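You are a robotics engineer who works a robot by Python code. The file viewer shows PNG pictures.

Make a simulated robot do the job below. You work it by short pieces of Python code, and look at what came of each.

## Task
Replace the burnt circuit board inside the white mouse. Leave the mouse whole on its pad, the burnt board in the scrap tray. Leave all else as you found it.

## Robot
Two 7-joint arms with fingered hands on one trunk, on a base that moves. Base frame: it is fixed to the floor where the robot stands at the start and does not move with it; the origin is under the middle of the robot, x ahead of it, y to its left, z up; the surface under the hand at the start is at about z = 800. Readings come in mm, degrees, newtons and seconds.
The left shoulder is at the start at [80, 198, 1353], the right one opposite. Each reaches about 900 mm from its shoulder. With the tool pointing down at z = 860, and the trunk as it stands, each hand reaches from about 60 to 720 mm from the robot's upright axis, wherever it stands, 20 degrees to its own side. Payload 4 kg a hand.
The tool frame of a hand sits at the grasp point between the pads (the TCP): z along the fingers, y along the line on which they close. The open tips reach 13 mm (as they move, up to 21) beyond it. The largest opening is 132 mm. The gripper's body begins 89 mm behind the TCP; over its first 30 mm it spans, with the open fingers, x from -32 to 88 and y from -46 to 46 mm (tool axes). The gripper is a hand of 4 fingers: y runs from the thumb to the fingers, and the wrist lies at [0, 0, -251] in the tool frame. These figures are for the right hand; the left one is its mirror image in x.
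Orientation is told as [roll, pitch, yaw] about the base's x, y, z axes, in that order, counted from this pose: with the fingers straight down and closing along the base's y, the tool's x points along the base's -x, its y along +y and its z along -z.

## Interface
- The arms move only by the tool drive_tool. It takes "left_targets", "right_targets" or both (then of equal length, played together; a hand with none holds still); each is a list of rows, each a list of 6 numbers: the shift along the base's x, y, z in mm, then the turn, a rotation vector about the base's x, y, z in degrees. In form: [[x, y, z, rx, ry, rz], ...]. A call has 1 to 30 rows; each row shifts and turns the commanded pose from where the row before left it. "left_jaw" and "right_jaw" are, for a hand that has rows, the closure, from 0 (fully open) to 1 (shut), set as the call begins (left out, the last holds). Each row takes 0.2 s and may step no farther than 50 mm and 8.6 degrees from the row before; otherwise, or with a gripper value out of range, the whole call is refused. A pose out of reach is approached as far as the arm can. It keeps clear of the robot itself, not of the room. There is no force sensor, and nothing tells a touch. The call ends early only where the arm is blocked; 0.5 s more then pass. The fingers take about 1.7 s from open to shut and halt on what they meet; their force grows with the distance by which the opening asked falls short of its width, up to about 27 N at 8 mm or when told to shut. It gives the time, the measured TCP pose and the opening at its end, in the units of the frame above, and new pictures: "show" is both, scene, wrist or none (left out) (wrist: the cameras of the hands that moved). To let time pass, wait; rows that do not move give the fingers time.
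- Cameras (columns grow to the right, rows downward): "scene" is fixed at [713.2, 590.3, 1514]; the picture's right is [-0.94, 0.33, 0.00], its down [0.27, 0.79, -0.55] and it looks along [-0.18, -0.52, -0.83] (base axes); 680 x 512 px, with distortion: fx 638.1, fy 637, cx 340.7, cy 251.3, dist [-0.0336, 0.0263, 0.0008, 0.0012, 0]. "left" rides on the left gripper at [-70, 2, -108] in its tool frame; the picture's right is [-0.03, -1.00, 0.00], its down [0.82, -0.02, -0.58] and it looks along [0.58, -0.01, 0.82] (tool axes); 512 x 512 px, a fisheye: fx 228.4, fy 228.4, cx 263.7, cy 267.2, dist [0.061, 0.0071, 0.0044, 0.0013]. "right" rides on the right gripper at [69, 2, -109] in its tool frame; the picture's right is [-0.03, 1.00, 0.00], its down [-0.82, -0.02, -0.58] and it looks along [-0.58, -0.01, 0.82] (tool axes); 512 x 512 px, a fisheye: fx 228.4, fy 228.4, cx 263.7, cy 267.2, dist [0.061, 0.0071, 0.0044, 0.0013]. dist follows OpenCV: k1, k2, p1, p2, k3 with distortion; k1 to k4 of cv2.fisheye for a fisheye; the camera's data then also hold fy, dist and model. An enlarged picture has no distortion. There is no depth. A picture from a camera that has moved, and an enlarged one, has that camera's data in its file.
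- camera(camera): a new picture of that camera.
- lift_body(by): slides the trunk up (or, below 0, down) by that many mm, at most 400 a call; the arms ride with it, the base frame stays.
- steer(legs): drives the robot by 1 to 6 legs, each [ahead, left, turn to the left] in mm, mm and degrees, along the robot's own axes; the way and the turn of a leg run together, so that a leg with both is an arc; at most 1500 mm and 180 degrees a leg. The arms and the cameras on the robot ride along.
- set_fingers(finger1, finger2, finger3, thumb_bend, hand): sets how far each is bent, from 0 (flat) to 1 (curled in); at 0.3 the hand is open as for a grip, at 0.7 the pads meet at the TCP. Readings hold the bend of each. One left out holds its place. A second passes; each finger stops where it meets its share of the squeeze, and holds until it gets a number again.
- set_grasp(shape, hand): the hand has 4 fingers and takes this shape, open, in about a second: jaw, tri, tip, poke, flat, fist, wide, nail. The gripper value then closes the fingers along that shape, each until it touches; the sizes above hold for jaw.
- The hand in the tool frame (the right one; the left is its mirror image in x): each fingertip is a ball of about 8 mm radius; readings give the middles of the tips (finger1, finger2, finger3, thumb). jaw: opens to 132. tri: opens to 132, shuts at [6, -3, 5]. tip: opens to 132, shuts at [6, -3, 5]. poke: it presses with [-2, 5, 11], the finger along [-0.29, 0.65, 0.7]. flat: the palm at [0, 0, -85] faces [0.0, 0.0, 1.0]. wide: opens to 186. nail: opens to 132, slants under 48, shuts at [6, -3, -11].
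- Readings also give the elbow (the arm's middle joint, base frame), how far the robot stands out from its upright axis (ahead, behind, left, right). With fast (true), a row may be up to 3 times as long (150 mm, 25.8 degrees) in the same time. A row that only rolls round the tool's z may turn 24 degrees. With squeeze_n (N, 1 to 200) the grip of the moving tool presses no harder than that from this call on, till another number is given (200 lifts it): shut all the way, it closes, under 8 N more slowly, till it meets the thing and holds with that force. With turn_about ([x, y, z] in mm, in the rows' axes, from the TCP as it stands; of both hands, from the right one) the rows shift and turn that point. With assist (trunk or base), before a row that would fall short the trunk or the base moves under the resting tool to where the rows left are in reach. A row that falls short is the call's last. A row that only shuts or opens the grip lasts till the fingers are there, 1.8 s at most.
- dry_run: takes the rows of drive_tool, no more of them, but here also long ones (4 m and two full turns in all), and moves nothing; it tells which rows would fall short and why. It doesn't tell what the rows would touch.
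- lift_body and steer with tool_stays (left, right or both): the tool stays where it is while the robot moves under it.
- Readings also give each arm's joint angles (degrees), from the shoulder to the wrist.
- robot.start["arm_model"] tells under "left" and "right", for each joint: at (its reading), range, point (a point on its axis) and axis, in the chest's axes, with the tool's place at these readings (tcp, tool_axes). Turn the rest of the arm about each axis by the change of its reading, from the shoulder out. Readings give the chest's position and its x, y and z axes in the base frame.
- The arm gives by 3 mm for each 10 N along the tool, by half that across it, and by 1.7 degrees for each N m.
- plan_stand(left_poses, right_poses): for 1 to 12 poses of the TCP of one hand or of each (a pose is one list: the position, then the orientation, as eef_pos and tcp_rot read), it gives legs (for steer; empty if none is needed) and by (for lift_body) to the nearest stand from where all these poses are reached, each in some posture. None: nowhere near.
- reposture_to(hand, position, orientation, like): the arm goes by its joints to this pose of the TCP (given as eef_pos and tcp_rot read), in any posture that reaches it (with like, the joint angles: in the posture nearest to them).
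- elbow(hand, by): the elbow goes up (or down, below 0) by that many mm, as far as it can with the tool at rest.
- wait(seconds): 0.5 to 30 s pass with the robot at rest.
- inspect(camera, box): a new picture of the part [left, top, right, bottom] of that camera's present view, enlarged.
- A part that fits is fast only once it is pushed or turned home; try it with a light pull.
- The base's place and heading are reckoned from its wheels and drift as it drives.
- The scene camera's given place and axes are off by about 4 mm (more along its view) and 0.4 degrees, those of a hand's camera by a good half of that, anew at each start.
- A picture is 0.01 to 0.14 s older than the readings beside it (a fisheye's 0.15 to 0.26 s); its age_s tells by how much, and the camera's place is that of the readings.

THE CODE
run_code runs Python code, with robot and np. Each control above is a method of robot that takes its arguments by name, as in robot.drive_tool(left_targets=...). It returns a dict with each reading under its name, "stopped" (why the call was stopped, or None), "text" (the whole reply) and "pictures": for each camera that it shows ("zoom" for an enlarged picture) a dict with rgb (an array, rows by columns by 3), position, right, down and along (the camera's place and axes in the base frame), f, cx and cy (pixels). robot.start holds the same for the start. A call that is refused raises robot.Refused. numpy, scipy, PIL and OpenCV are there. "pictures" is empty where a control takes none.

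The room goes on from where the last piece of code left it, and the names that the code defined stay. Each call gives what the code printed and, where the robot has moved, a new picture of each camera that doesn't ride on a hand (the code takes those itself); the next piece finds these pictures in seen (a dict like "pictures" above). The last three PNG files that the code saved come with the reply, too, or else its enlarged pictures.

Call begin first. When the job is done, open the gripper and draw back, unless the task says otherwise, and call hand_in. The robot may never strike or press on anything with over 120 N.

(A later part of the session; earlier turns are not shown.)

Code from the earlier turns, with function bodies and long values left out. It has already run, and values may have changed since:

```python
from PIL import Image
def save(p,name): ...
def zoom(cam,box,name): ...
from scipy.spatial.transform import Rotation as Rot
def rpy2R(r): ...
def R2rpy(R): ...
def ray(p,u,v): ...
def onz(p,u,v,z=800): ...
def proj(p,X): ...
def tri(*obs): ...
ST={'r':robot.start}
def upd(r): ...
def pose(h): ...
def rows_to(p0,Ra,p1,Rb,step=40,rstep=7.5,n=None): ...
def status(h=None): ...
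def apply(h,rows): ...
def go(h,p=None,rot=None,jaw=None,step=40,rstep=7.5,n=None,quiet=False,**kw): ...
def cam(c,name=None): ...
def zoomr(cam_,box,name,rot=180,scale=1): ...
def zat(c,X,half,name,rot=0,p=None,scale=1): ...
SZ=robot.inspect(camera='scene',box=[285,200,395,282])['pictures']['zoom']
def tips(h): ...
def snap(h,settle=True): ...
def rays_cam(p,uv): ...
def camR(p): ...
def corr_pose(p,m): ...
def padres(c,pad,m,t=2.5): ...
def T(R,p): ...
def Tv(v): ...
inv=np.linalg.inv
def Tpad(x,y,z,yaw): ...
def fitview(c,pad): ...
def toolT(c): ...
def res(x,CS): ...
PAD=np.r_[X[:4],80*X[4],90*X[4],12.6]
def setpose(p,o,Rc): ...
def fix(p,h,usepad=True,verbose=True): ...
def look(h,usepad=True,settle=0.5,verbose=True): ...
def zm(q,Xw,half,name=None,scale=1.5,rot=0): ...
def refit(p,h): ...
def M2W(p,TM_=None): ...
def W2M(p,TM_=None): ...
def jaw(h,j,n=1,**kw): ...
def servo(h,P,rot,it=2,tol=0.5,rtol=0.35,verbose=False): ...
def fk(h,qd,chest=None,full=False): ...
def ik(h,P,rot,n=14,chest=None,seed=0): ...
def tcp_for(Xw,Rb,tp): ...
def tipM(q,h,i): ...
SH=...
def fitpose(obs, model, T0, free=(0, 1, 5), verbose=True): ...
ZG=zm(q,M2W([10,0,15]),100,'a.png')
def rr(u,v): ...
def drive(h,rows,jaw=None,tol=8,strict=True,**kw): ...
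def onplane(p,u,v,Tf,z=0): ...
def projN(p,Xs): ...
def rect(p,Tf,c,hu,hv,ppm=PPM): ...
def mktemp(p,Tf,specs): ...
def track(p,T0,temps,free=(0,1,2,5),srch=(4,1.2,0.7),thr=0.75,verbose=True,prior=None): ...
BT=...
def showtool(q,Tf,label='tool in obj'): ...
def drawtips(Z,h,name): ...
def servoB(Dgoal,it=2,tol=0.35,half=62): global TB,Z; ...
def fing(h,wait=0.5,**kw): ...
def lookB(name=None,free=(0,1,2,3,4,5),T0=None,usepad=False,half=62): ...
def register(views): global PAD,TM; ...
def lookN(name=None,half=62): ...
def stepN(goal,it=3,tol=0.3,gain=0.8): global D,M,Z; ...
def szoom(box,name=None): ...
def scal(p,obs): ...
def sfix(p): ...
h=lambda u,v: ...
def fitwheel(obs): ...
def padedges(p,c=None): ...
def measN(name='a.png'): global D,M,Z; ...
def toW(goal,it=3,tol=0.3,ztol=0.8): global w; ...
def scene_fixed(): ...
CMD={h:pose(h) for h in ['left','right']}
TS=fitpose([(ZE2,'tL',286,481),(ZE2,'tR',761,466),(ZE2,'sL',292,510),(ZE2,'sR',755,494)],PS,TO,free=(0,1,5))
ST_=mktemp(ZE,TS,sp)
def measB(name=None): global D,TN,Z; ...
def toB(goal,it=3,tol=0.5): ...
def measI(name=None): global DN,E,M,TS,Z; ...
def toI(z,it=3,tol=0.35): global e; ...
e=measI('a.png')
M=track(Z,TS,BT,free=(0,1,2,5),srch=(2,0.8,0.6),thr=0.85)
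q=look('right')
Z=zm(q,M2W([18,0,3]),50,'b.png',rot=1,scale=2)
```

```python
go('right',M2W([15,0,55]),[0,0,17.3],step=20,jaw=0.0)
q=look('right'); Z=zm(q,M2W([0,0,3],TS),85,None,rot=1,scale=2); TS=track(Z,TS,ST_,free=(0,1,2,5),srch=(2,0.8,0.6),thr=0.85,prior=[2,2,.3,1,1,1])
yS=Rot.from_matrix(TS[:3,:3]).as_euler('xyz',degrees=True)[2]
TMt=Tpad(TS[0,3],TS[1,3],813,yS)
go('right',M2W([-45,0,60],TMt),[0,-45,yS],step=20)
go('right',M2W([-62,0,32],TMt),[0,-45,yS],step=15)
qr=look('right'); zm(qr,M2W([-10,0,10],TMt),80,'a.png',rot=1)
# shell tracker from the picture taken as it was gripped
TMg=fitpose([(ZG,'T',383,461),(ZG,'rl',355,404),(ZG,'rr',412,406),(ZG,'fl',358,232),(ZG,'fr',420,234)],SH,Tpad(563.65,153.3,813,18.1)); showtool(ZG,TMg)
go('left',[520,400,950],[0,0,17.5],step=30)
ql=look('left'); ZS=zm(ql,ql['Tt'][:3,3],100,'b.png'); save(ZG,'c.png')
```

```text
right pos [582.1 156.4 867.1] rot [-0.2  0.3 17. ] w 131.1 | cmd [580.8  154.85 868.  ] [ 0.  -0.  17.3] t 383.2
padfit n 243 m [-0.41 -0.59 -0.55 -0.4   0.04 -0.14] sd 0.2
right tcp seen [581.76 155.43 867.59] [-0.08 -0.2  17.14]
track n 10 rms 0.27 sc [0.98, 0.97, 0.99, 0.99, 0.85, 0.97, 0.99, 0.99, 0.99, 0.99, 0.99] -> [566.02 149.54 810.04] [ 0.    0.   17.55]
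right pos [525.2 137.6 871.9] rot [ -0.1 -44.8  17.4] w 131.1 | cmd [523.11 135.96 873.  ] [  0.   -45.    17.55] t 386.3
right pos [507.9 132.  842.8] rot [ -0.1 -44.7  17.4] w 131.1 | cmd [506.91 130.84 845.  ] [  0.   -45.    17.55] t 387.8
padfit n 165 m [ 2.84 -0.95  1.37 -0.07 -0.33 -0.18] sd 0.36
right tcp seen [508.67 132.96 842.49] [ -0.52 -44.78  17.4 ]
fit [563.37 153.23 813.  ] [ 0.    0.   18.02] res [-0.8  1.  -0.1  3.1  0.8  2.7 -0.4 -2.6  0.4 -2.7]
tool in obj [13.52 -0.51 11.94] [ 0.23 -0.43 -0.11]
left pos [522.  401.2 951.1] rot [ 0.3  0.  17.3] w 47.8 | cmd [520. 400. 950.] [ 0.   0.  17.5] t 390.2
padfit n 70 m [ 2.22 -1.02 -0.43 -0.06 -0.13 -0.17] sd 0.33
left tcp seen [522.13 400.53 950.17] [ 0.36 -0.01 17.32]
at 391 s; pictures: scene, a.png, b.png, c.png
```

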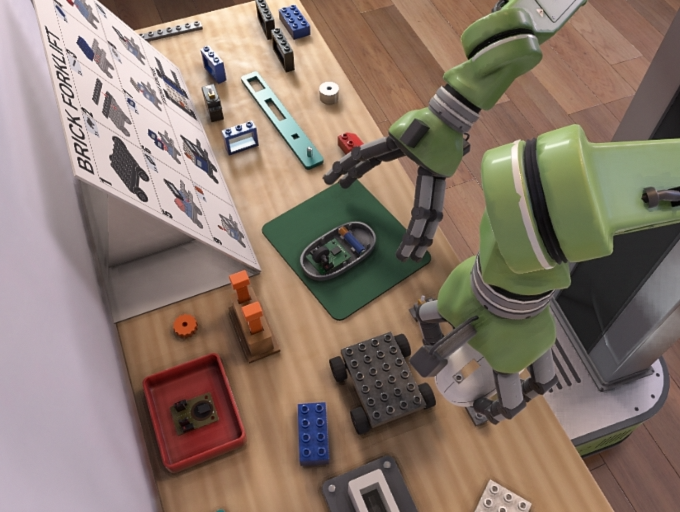

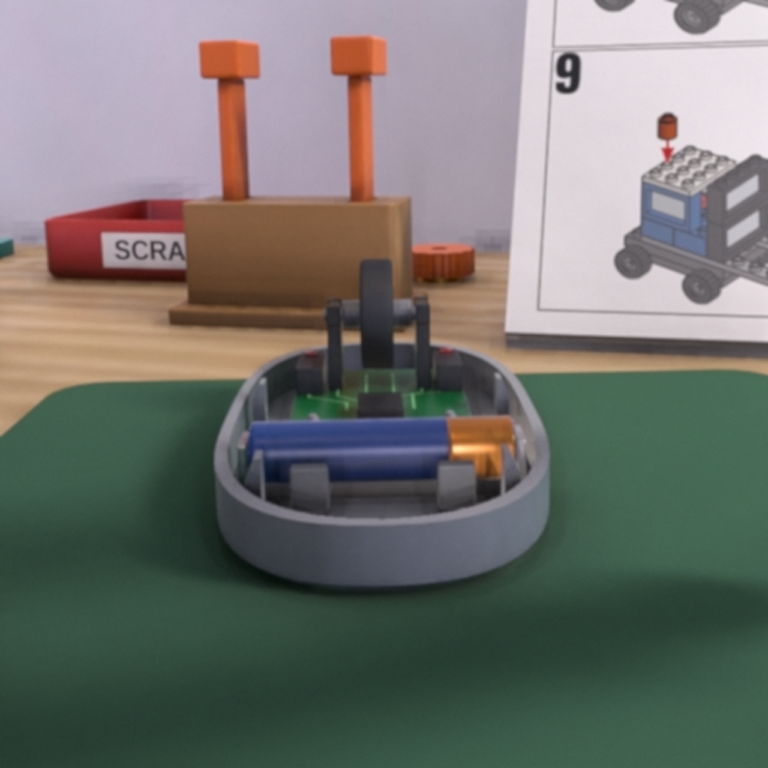

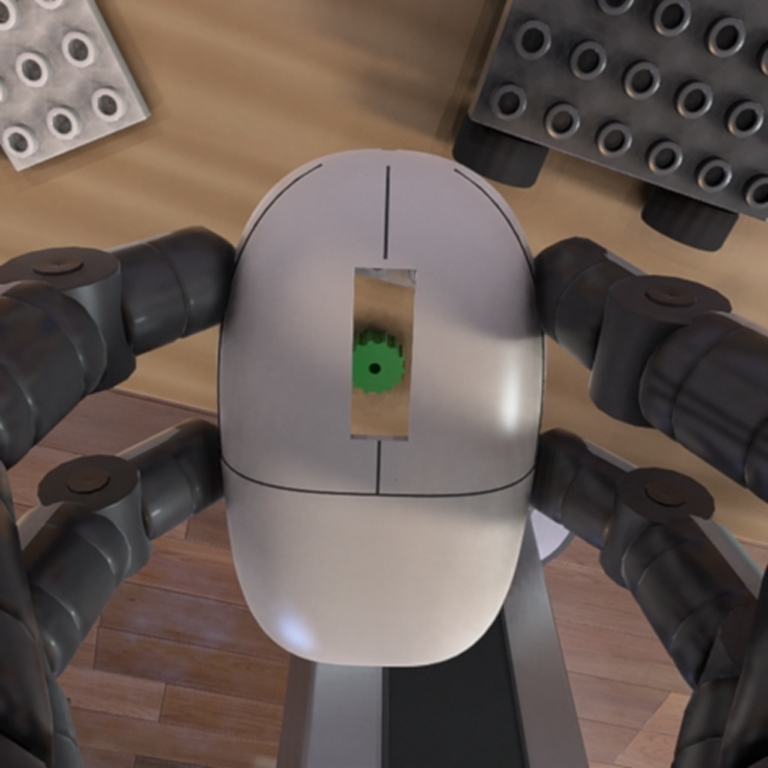

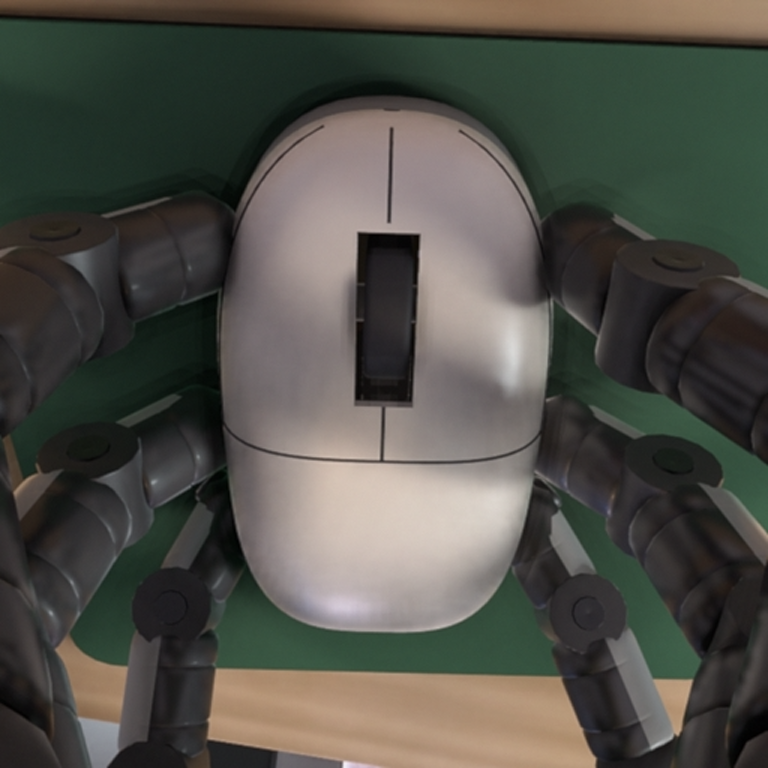

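```python
ptsG={'T':((383,461),25.6),'rl':((355,404),24.45),'rr':((412,406),24.45),'fl':((358,232),17.8),'fr':((420,234),17.8),'eL':((323,126),7),'eR':((460,130),7),'eC':((391,127),7),'eC2':((389,222),16.8)}
SHG={k:onplane(ZG,*uv,TMg,z) for k,(uv,z) in ptsG.items()}; print(SHG)
DG=inv(TMg)@ZG['Tt']
ptsS={'T':(378,494),'rl':(350,438),'rr':(408,440),'fl':(355,267),'fr':(416,269),'eL':(321,164),'eR':(455,169),'eC':(388,165),'eC2':(386,259)}
for fr_ in [(0,1,2,5),(0,1,2,3,4,5)]:
    Ms=fitpose([(ZS,k,*uv) for k,uv in ptsS.items()],SHG,ZS['Tt']@inv(DG),free=fr_); DS=showtool(ZS,Ms)
Ms=fitpose([(ZS,k,*uv) for k,uv in ptsS.items()],SHG,ZS['Tt']@inv(DG),free=(0,1,2,5),verbose=False); DS=inv(Ms)@ZS['Tt']
G=TMt@Tv([0,0,70,0,0,0])@DS
go('left',[575,250,930],G[:3,:3],step=30)
go('left',G[:3,3],step=20)
G=TMt@Tv([0,0,35,0,0,0])@DS
go('left',G[:3,3],step=12)
ql=look('left'); print(inv(TMt)@ql['Tt']@inv(DS)); save(ql,'a.png')
qr=look('right'); ZR=zm(qr,M2W([-10,0,25],TMt),80,'b.png',rot=1,scale=2)
```

```text
{'T': array([ 3.92, -0.11, 25.6 ]), 'rl': array([13.92,  4.44, 24.45]), 'rr': array([13.84, -4.3 , 24.45]), 'fl': array([38.82,  4.39, 17.8 ]), 'fr': array([38.8 , -4.41, 17.8 ]), 'eL': array([50.42,  9.92,  7.  ]), 'eR': array([50.49, -9.91,  7.  ]), 'eC': array([50.59,  0.09,  7.  ]), 'eC2': array([40.05,  0.03, 16.8 ])}
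fit [508.63 396.97 937.85] [ 0.12  0.42 17.08] res [ 0.2 -0.2  0.9 -0.5 -0.9 -0.2 -0.1  1.2 -0.1  1.5 -0.1 -0.5  0.8 -0.7 -0.1 -0.1 -0.5 -0.5]
tool in obj [13.86 -0.54 12.42] [ 0.23 -0.43  0.24]
fit [508.29 397.14 938.33] [ 0.62  1.43 16.87] res [-0.   0.5  0.9 -0.4 -0.9 -0.2  0.2  0.4  0.1  0.8 -0.1 -0.2  0.3 -0.2 -0.3  0.3 -0.3 -1.1]
tool in obj [13.93 -0.64 12.19] [-0.27 -1.44  0.46]
left pos [575.9 249.9 929.7] rot [ 0.3 -0.5 18. ] w 47.8 | cmd [575. 250. 930.] [ 0.23 -0.43 17.79] t 393.0
left pos [581.3 155.6 895.1] rot [ 0.3 -0.5 17.9] w 47.8 | cmd [579.39 153.2  895.42] [ 0.23 -0.43 17.79] t 394.9
left pos [581.2 156.4 859.5] rot [ 0.3 -0.4 17.9] w 47.8 | cmd [579.39 153.2  860.42] [ 0.23 -0.43 17.79] t 396.0
padfit n 95 m [ 0.62 -1.99 -1.23 -0.21 -0.02  0.06] sd 0.15
left tcp seen [581.68 155.66 858.39] [ 0.35 -0.24 17.77]
[[ 1.    0.    0.    2.88]
 [-0.    1.   -0.    1.68]
 [-0.    0.    1.   33.02]
 [ 0.    0.    0.    1.  ]]
padfit n 160 m [ 0.99 -1.66  0.61 -0.2  -0.09 -0.03] sd 0.18
right tcp seen [509.57 131.28 842.8 ] [ -0.09 -44.89  17.24]
at 397 s; pictures: scene, a.png, b.png
```

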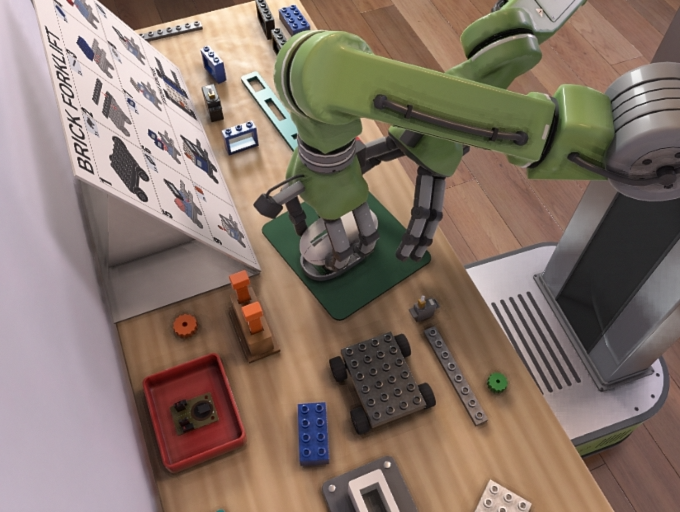

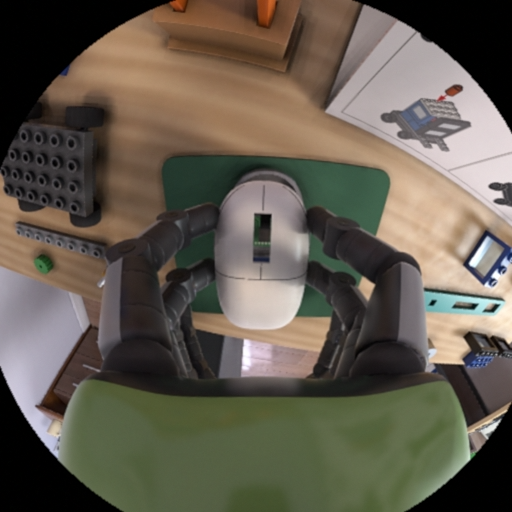

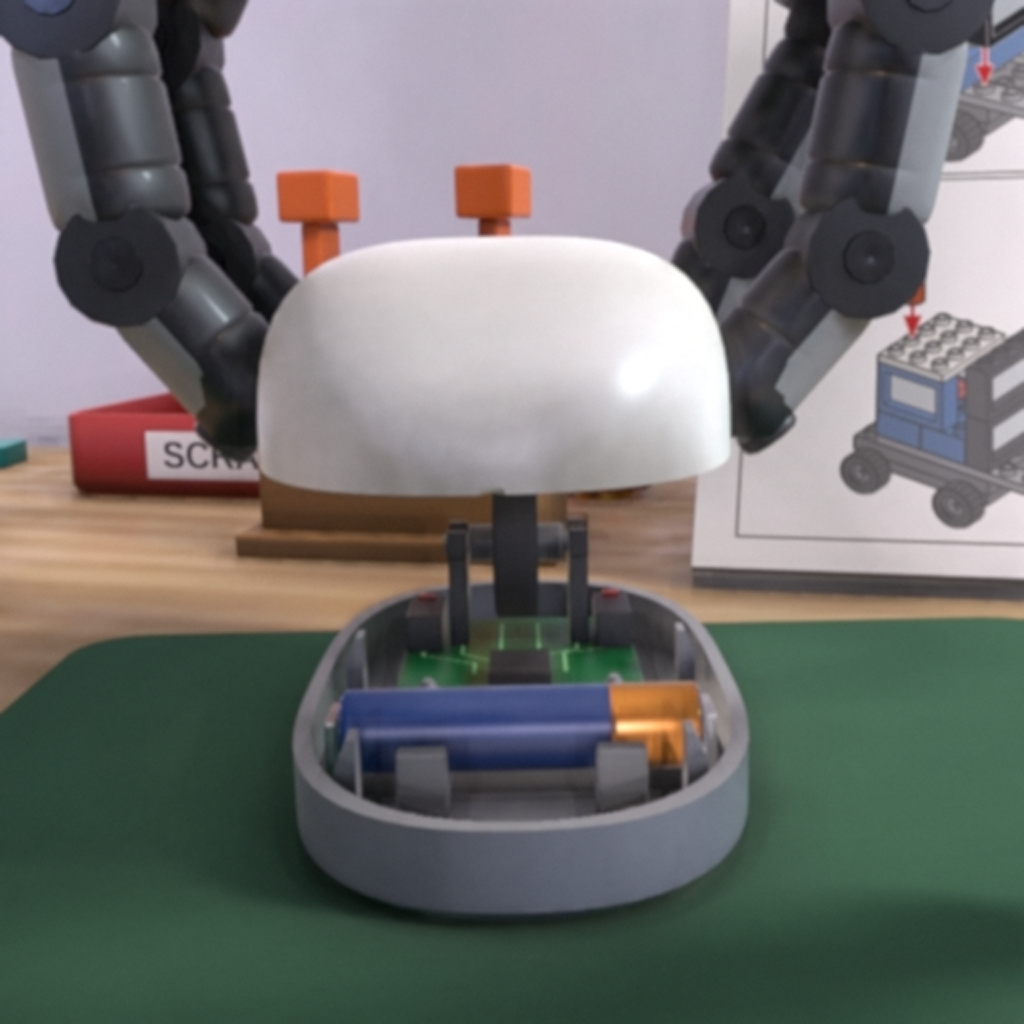

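```python
def measS():
    global ql,es,Es
    ql=look('left',verbose=False); Es=inv(TMt)@ql['Tt']@inv(DS); es=Es[:3,3]; print('shell',es,Rot.from_matrix(Es[:3,:3]).as_euler('xyz',degrees=True),'n',len(ql['E']),'cmd',CMD['left'][0])
def toS(z,it=3,tol=0.45,rot=True):
    for i in range(it):
        d=np.array([0,0,z])-es; yw=Rot.from_matrix(Es[:3,:3]).as_euler('xyz',degrees=True)[2]
        if np.abs(d[:2]).max()<tol and abs(d[2])<1 and abs(yw)<0.4: break
        Rn=Rot.from_euler('z',-yw,degrees=True).as_matrix()@CMD['left'][1] if (rot and abs(yw)>0.3) else None
        go('left',CMD['left'][0]+TMt[:3,:3]@d*(1 if i==0 else .8),Rn,n=max(2,int(abs(d[2])/2.5)),quiet=True); measS()
measS(); toS(20,it=2); toS(8,it=3)
zm(ql,M2W([25,0,15],TMt),75,'a.png')
qr=look('right'); ZR=zm(qr,M2W([-20,0,10],TMt),70,'b.png',rot=1,scale=2)
szoom([285,205,395,290],'c.png');
```

```text
shell [ 2.94  1.74 33.15] [ 0.12  0.13 -0.05] n 94 cmd [579.39 153.2  860.42]
shell [-1.39  0.36 20.09] [ 0.16 -0.06 -0.01] n 108 cmd [577.12 150.66 847.27]
shell [-0.67 -0.36 20.17] [ 0.15  0.08 -0.02] n 102 cmd [578.26 150.72 847.2 ]
shell [-0.51  0.55  8.52] [ 0.12 -0.05  0.05] n 134 cmd [578.79 151.27 835.03]
shell [ 0.26 -0.24  7.26] [ 0.11 -0.05  0.03] n 126 cmd [579.31 150.97 834.62]
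padfit n 144 m [ 1.01 -1.62  0.58 -0.18 -0.07 -0.06] sd 0.2
right tcp seen [509.52 131.31 842.81] [ -0.12 -44.87  17.28]
at 405 s; pictures: scene, a.png, b.png, c.png
```

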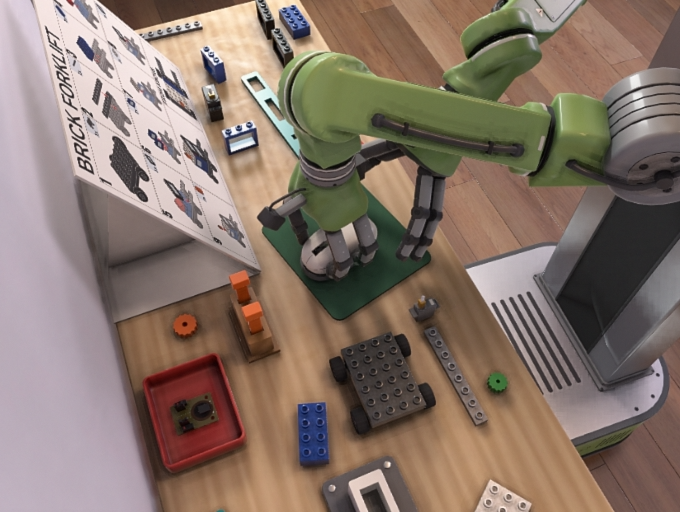

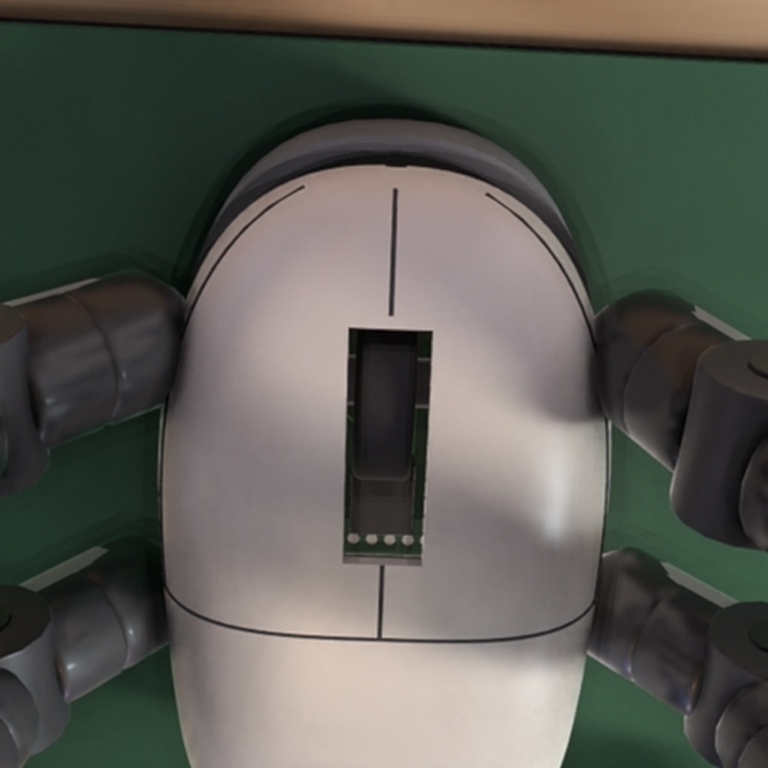

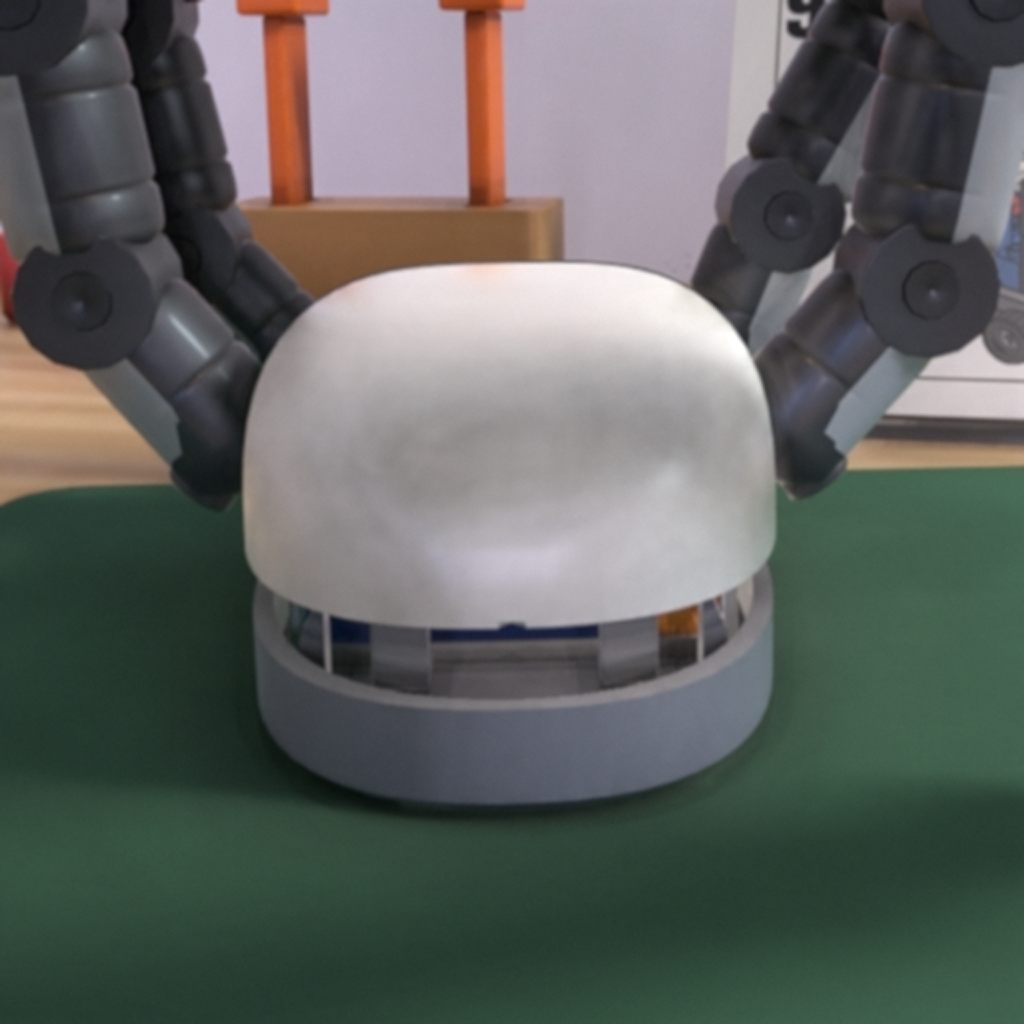

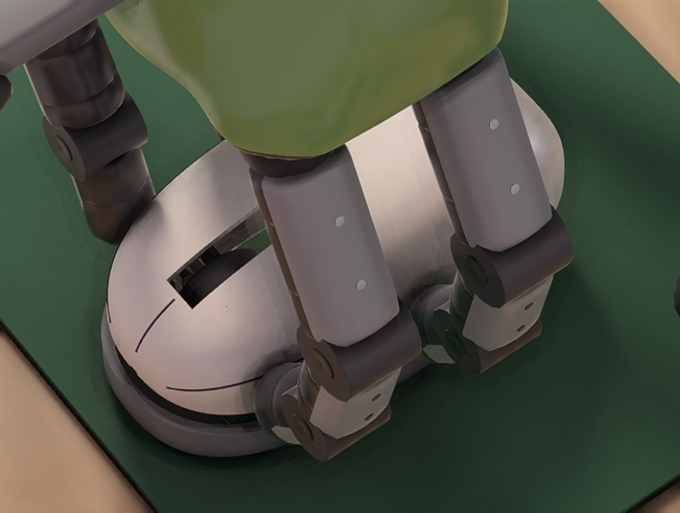

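```python
toS(3.5,it=1,rot=False)
qr=look('right',verbose=False,settle=0); zm(qr,M2W([-20,0,10],TMt),70,'a.png',rot=1,scale=1.5)
toS(0,it=1,rot=False)
qr=look('right',verbose=False,settle=0); zm(qr,M2W([-20,0,10],TMt),70,'b.png',rot=1,scale=1.5)
zm(ql,M2W([25,0,15],TMt),75,'c.png');
```

```text
shell [ 0.04 -0.22  3.21] [ 0.13 -0.05  0.04] n 139 cmd [578.99 151.12 830.86]
shell [-0.16 -0.3   1.27] [ 0.16 -0.01  0.02] n 137 cmd [578.89 151.32 827.65]
at 407 s; pictures: scene, a.png, b.png, c.png
```

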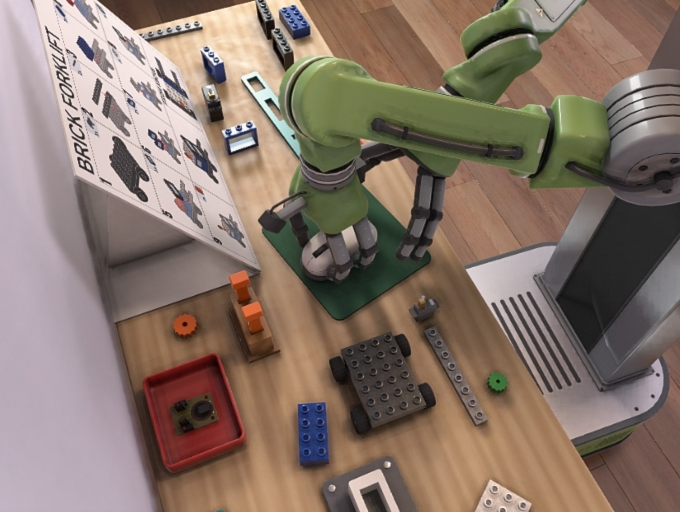

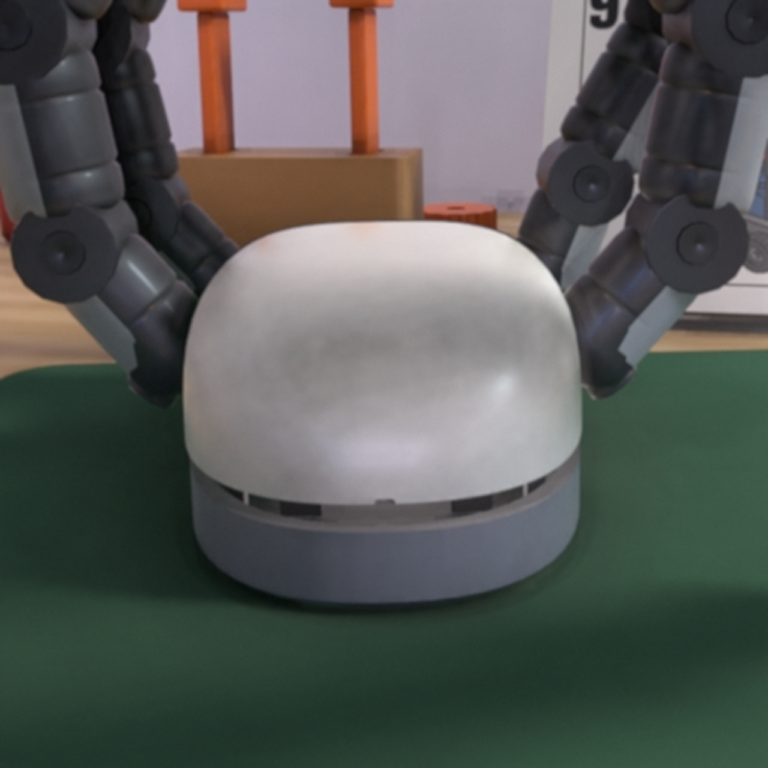

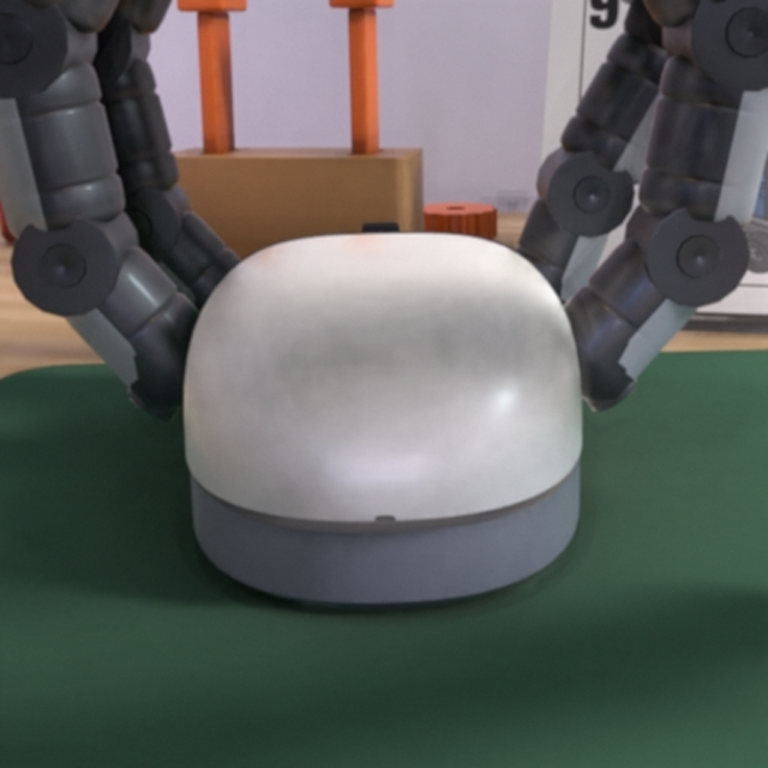

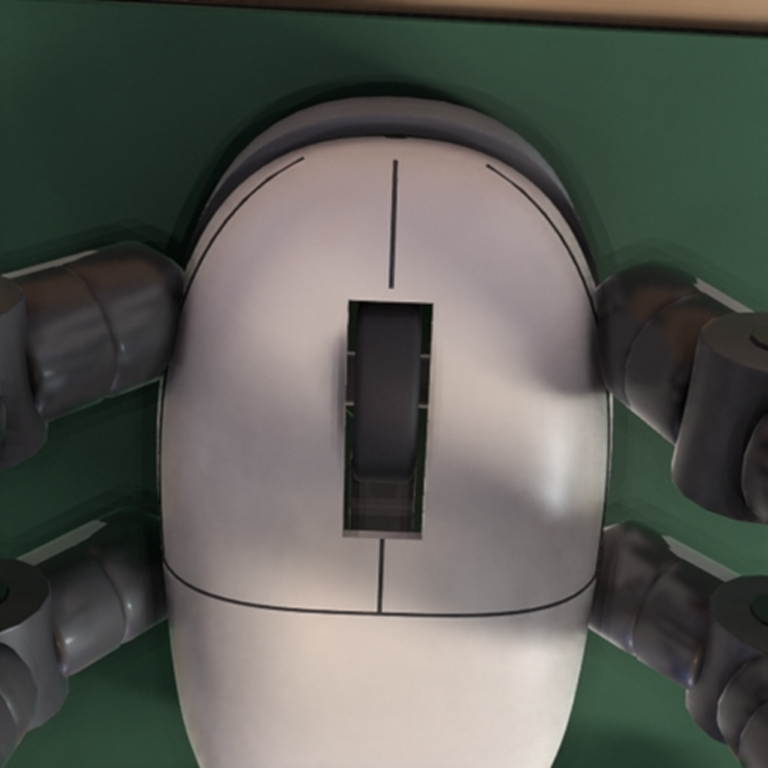

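```python
Zf=zm(ql,M2W([45,0,5],TMt),36,'a.png',scale=1.5)
print('closed: nose',onplane(ZG,392,109,TMg,0),'base sil',onplane(ZG,392,96,TMg,-9))
Zc=zm(ql,M2W([25,0,15],TMt),75,None)
print('now: nose',onplane(Zc,396,135,TMt,1.3),'rim',onplane(Zc,396,113,TMt,0),'sil',onplane(Zc,396,97,TMt,-9))
Image.fromarray(np.vstack([rect(ZG,TMg,(50,0,0),10,26,ppm=18),rect(Zf,TMt,(50,0,0),10,26,ppm=18)])).save('b.png')
szoom([290,235,350,285],'c.png');
```

```text
closed: nose [51.45 -0.02  0.  ] base sil [51.35 -0.01 -9.  ]
now: nose [51.02 -0.32  1.3 ] rim [53.05 -0.24  0.  ] sil [52.87 -0.22 -9.  ]
at 407 s; pictures: a.png, b.png, c.png
```

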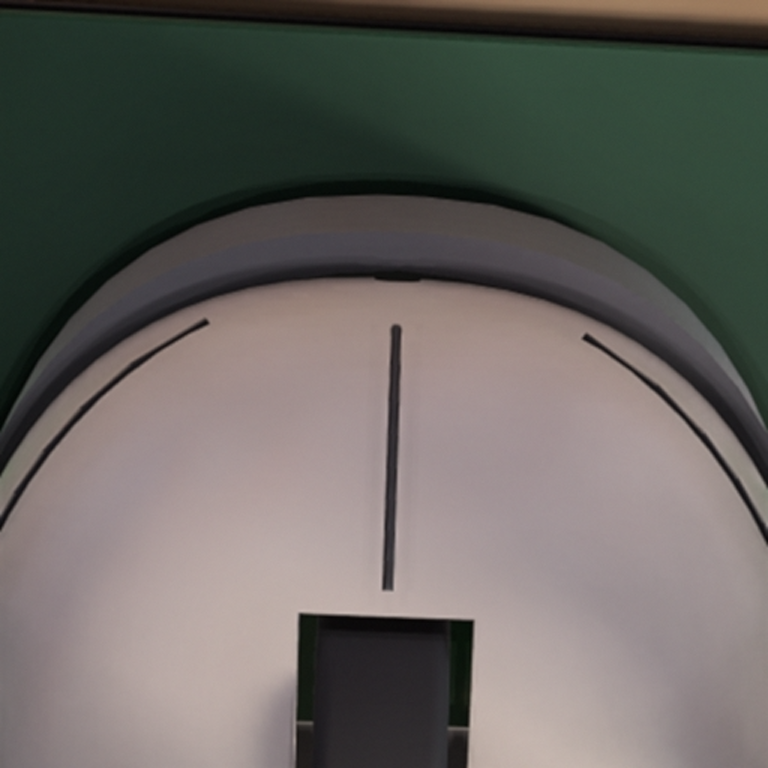

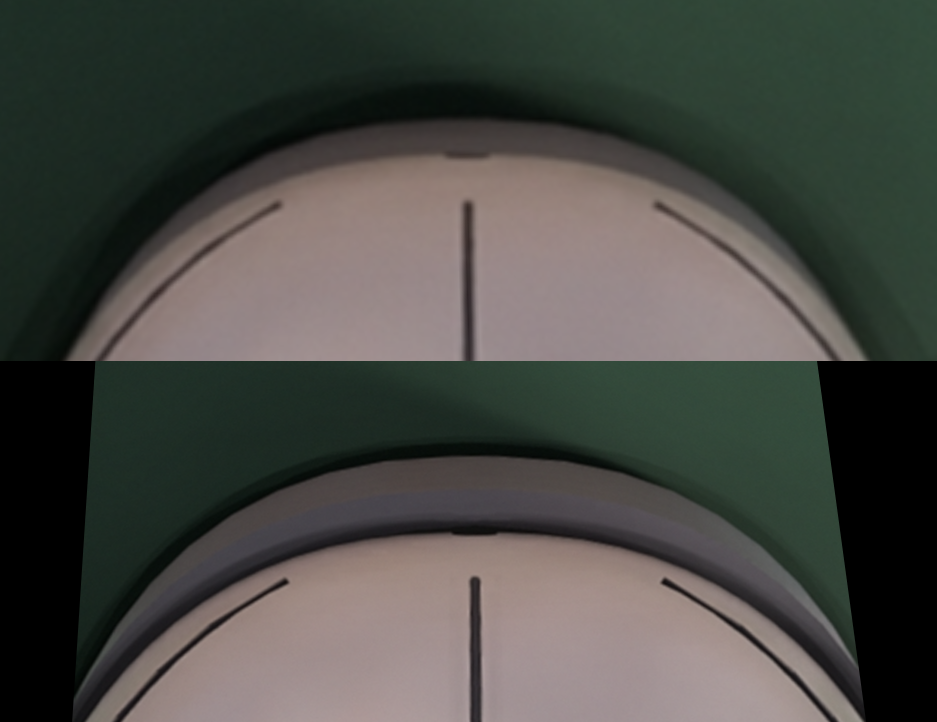

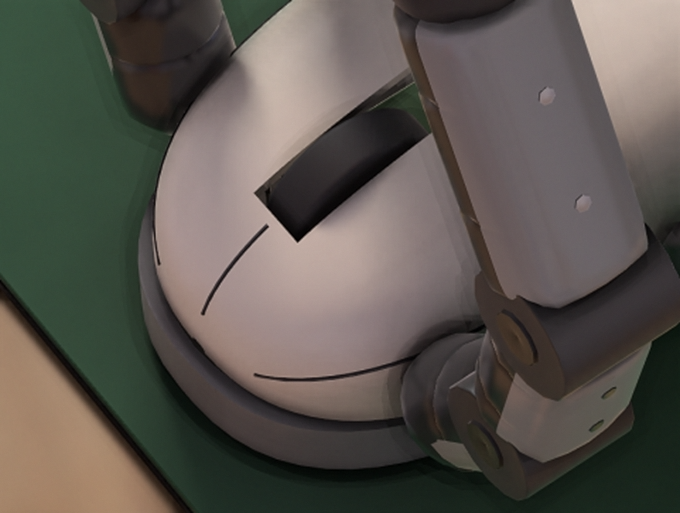

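```python
go('left',CMD['left'][0]+[0,0,2],n=1,quiet=True)
TMt=TMt@Tv([1.6,-0.1,0,0,0,0]); measS()
toS(3,it=3,tol=0.4,rot=False)
toS(0.3,it=1,rot=False)
def cmpfront(name):
    Zf=zm(ql,M2W([45,0,5],TMt),45,None,scale=1.5); Image.fromarray(np.vstack([rect(ZG,TMg,(48,0,0),10,26,ppm=18),rect(Zf,TMt,(48,0,0),10,26,ppm=18)])).save(name)
cmpfront('a.png')
qr=look('right',verbose=False,settle=0); zm(qr,M2W([-20,0,10],TMt),70,'b.png',rot=1,scale=1.5);
```

```text
shell [-1.92 -0.16  3.17] [ 0.1  -0.04  0.05] n 142 cmd [578.89 151.32 829.65]
shell [0.78 0.16 2.85] [ 0.14 -0.01  0.05] n 140 cmd [580.68 152.05 829.48]
shell [ 0.03 -0.77  3.16] [ 0.1  -0.01  0.01] n 133 cmd [580.12 151.74 829.6 ]
shell [-0.19  0.6   2.52] [ 0.13 -0.03  0.04] n 145 cmd [579.91 152.32 829.47]
shell [0.35 0.   0.73] [ 0.15 -0.09  0.08] n 152 cmd [580.27 151.81 827.25]
at 413 s; pictures: scene, a.png, b.png
```

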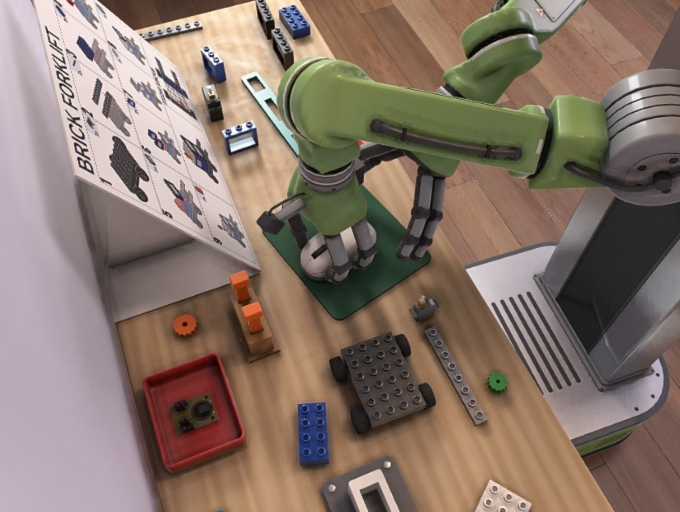

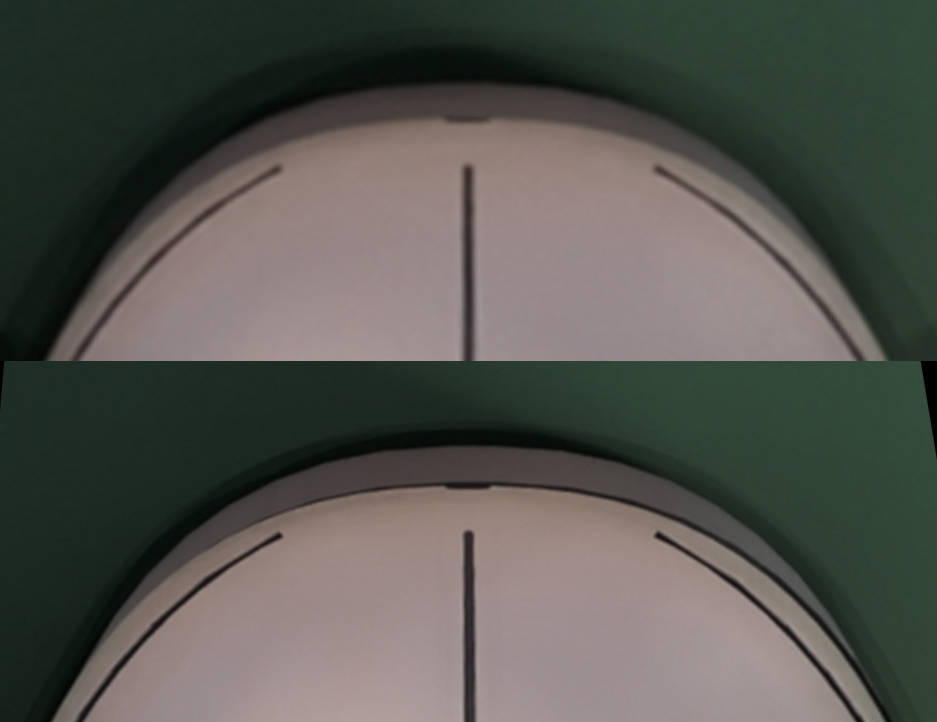

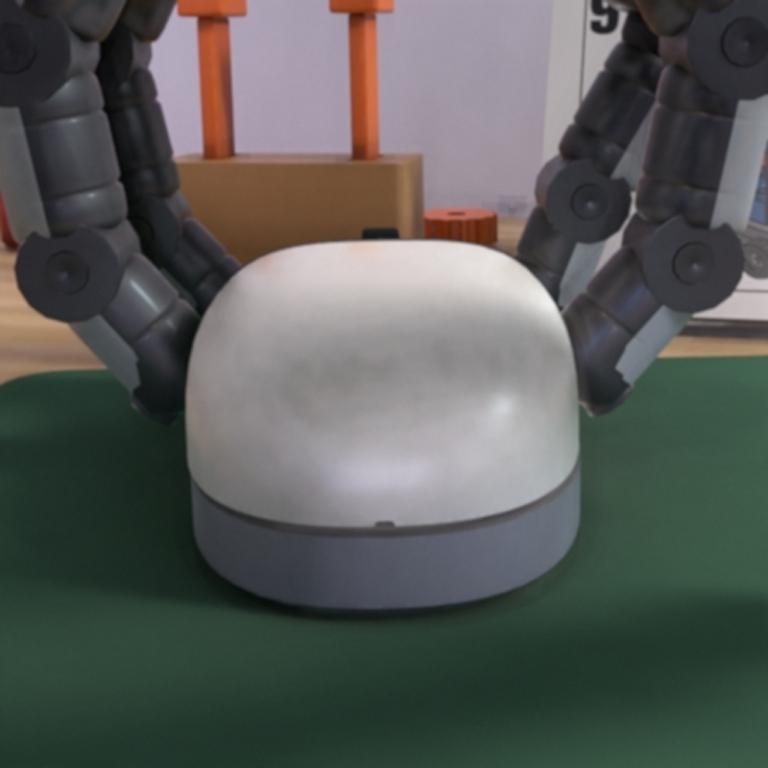

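```python
go('left',CMD['left'][0]+[0,0,-3.5],n=4,quiet=True); measS()
cmpfront('a.png')
qr=look('right',verbose=False,settle=0); zm(qr,M2W([-20,0,10],TMt),70,'b.png',rot=1,scale=1.5); print(ST['r']['left_fingertips'])
```

```text
shell [ 0.54 -0.04 -0.24] [ 0.05 -0.32  0.04] n 138 cmd [580.27 151.81 823.75]
[[-17.6, 31.0, 4.5], [17.5, 35.0, 5.0], [17.7, -32.1, 4.7], [-17.6, -28.6, 4.3]]
at 414 s; pictures: scene, a.png, b.png
```

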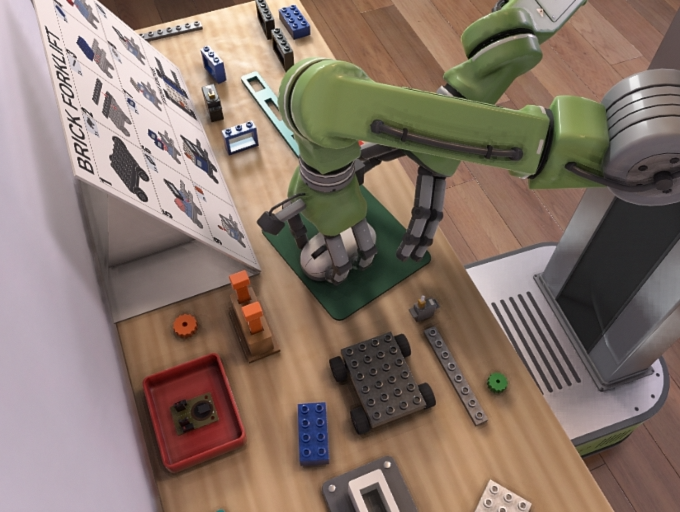

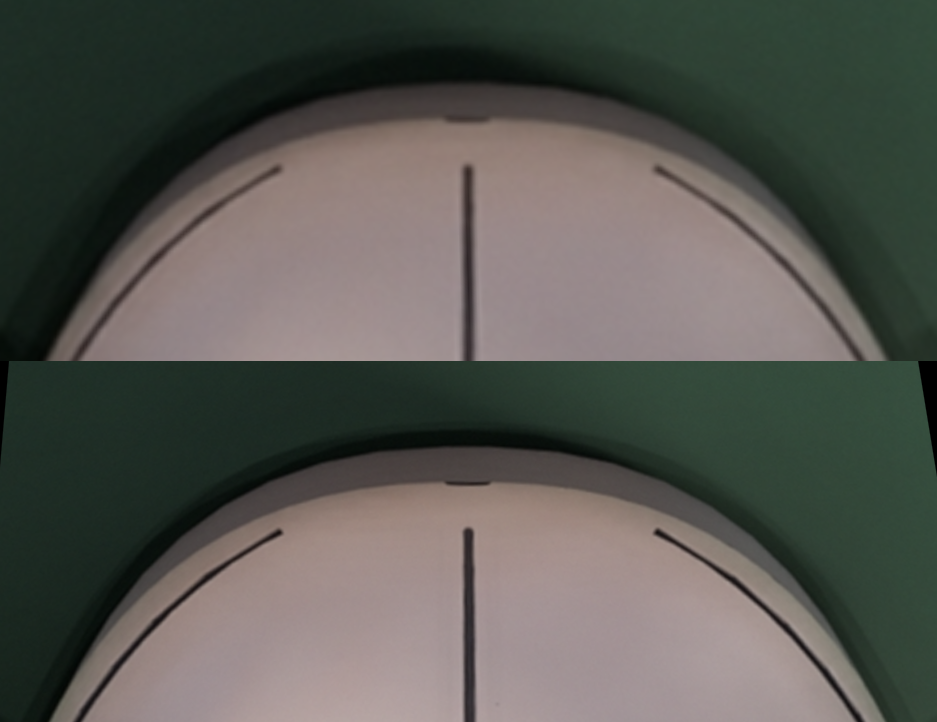

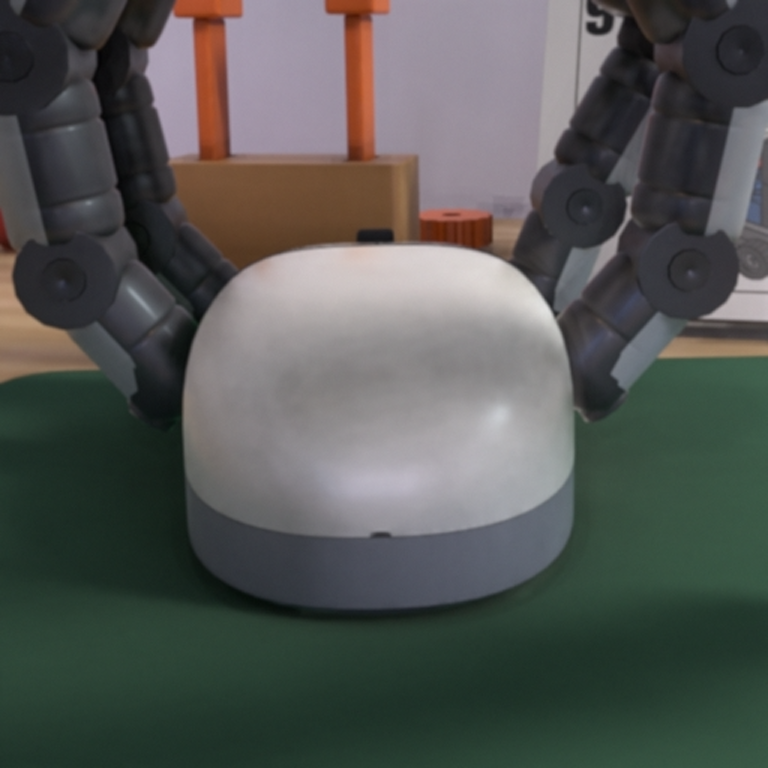

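```python
go('left',CMD['left'][0]+[0,0,9],n=6,quiet=True); measS()
qr=look('right',verbose=False,settle=0); zm(qr,M2W([-20,0,10],TMt),70,'b.png',rot=1,scale=1.5)
szoom([285,205,395,290],'c.png');
```

```text
shell [0.14 0.17 5.18] [ 0.13 -0.08  0.02] n 126 cmd [580.27 151.81 832.75]
at 416 s; pictures: scene, b.png, c.png
```

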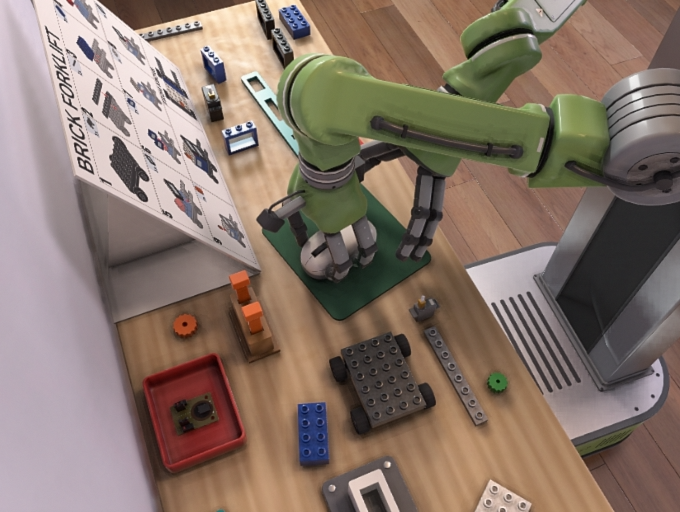

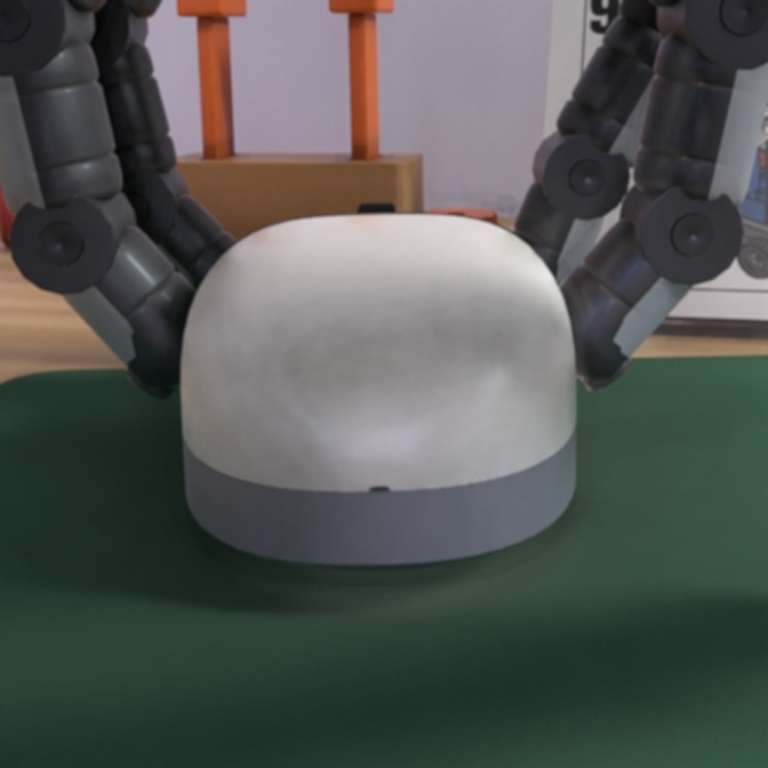

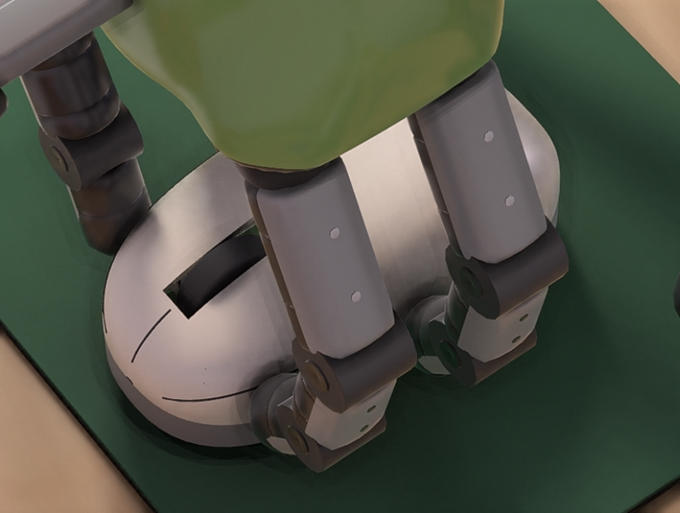

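```python
go('right',CMD['right'][0]+[-25,-15,50],step=20)
go('right',[470,-70,960],[0,-15,10],step=30)
TMt=Tpad(*PAD[:4])@inv(Tpad(548.43,139.27,798.28,17.63))@Tpad(561.1,143.7,813,17.6); measS()
toS(5,it=2,tol=0.8); toS(-0.2,it=1,rot=False)
jaw('left',0.4); upd(robot.wait(seconds=0.5))
go('left',CMD['left'][0]+[0,0,50],step=12)
ql=look('left'); zm(ql,M2W([5,0,15],TMt),85,'a.png')
go('left',[520,330,980],[0,0,15],jaw=0.0,step=30)
go('left',[480,470,980],[0,0,10],step=35)
szoom([285,200,395,282],'b.png'); save(SZ,'c.png')
```

```text
right pos [483.3 116.4 894.3] rot [  0.  -44.7  17.3] w 131.1 | cmd [481.91 115.84 895.  ] [  0.   -45.    17.55] t 417.3
right pos [473.1 -70.9 959.4] rot [  0.3 -14.9   9.8] w 131.1 | cmd [470. -70. 960.] [  0. -15.  10.] t 419.7
shell [6.29 7.84 5.11] [ 0.12 -0.08  0.62] n 132 cmd [580.27 151.81 832.75]
shell [0.26 0.05 5.23] [ 0.19 -0.05 -0.13] n 133 cmd [576.53 142.47 832.64]
shell [-0.38  0.11  0.39] [ 0.18 -0.11 -0.12] n 134 cmd [576.3  142.35 827.21]
w 79.6 tips [[-18.0, 47.7, 5.1], [17.9, 47.9, 5.2], [18.1, -46.6, 4.6], [-17.7, -47.7, 5.3]] bend [0.46, 0.46, 0.46, 0.46]
left pos [575.8 142.8 875.5] rot [ 0.5 -0.4 17.1] w 80.1 | cmd [576.3  142.35 877.21] [ 0.23 -0.43 17.17] t 426.4
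padfit n 154 m [ 0.2  -0.88 -0.43  0.11  0.1  -0.01] sd 0.14
left tcp seen [576.69 143.33 875.55] [ 0.39 -0.52 17.07]
left pos [519.8 332.2 980.3] rot [ 0.1  0.1 15.1] w 132.1 | cmd [520. 330. 980.] [ 0.  0. 15.] t 429.0
TEXT: ["left hand out of reach, approached as far as the arm can: row 3 (row 3: the arm would meet the robot's body; short by 22.0 mm and 1.0 degrees)"]
SHORT/STOPPED None 77.8 3.0
left pos [502.5 395.5 979.2] rot [-0.1  0.  13. ] w 132.1 | cmd [502.5 395.5 979.2] [-0.1  0.  13. ] t 430.0
right pos [472.9 -69.9 959.9] rot [  0.3 -14.9   9.8] w 131.1 | cmd [470. -70. 960.] [  0. -15.  10.] t 430.0
Traceback (most recent call last):
  File "code98", line 10, in <module>
    go('left',[480,470,980],[0,0,10],step=35)
    ~~^^^^^^^^^^^^^^^^^^^^^^^^^^^^^^^^^^^^^^^
  File "code4", line 24, in go
    r=drive(h,rows_to(p0,Ra,p0 if p is None else p,Rb,step,rstep,n),jaw,**kw)
  File "code54", line 5, in drive
    if strict and r.get('short'): status(); raise RuntimeError('move fell short')
                                            ^^^^^^^^^^^^^^^^^^^^^^^^^^^^^^^^^^^^^
RuntimeError: move fell short
at 430 s; pictures: scene, a.png
```

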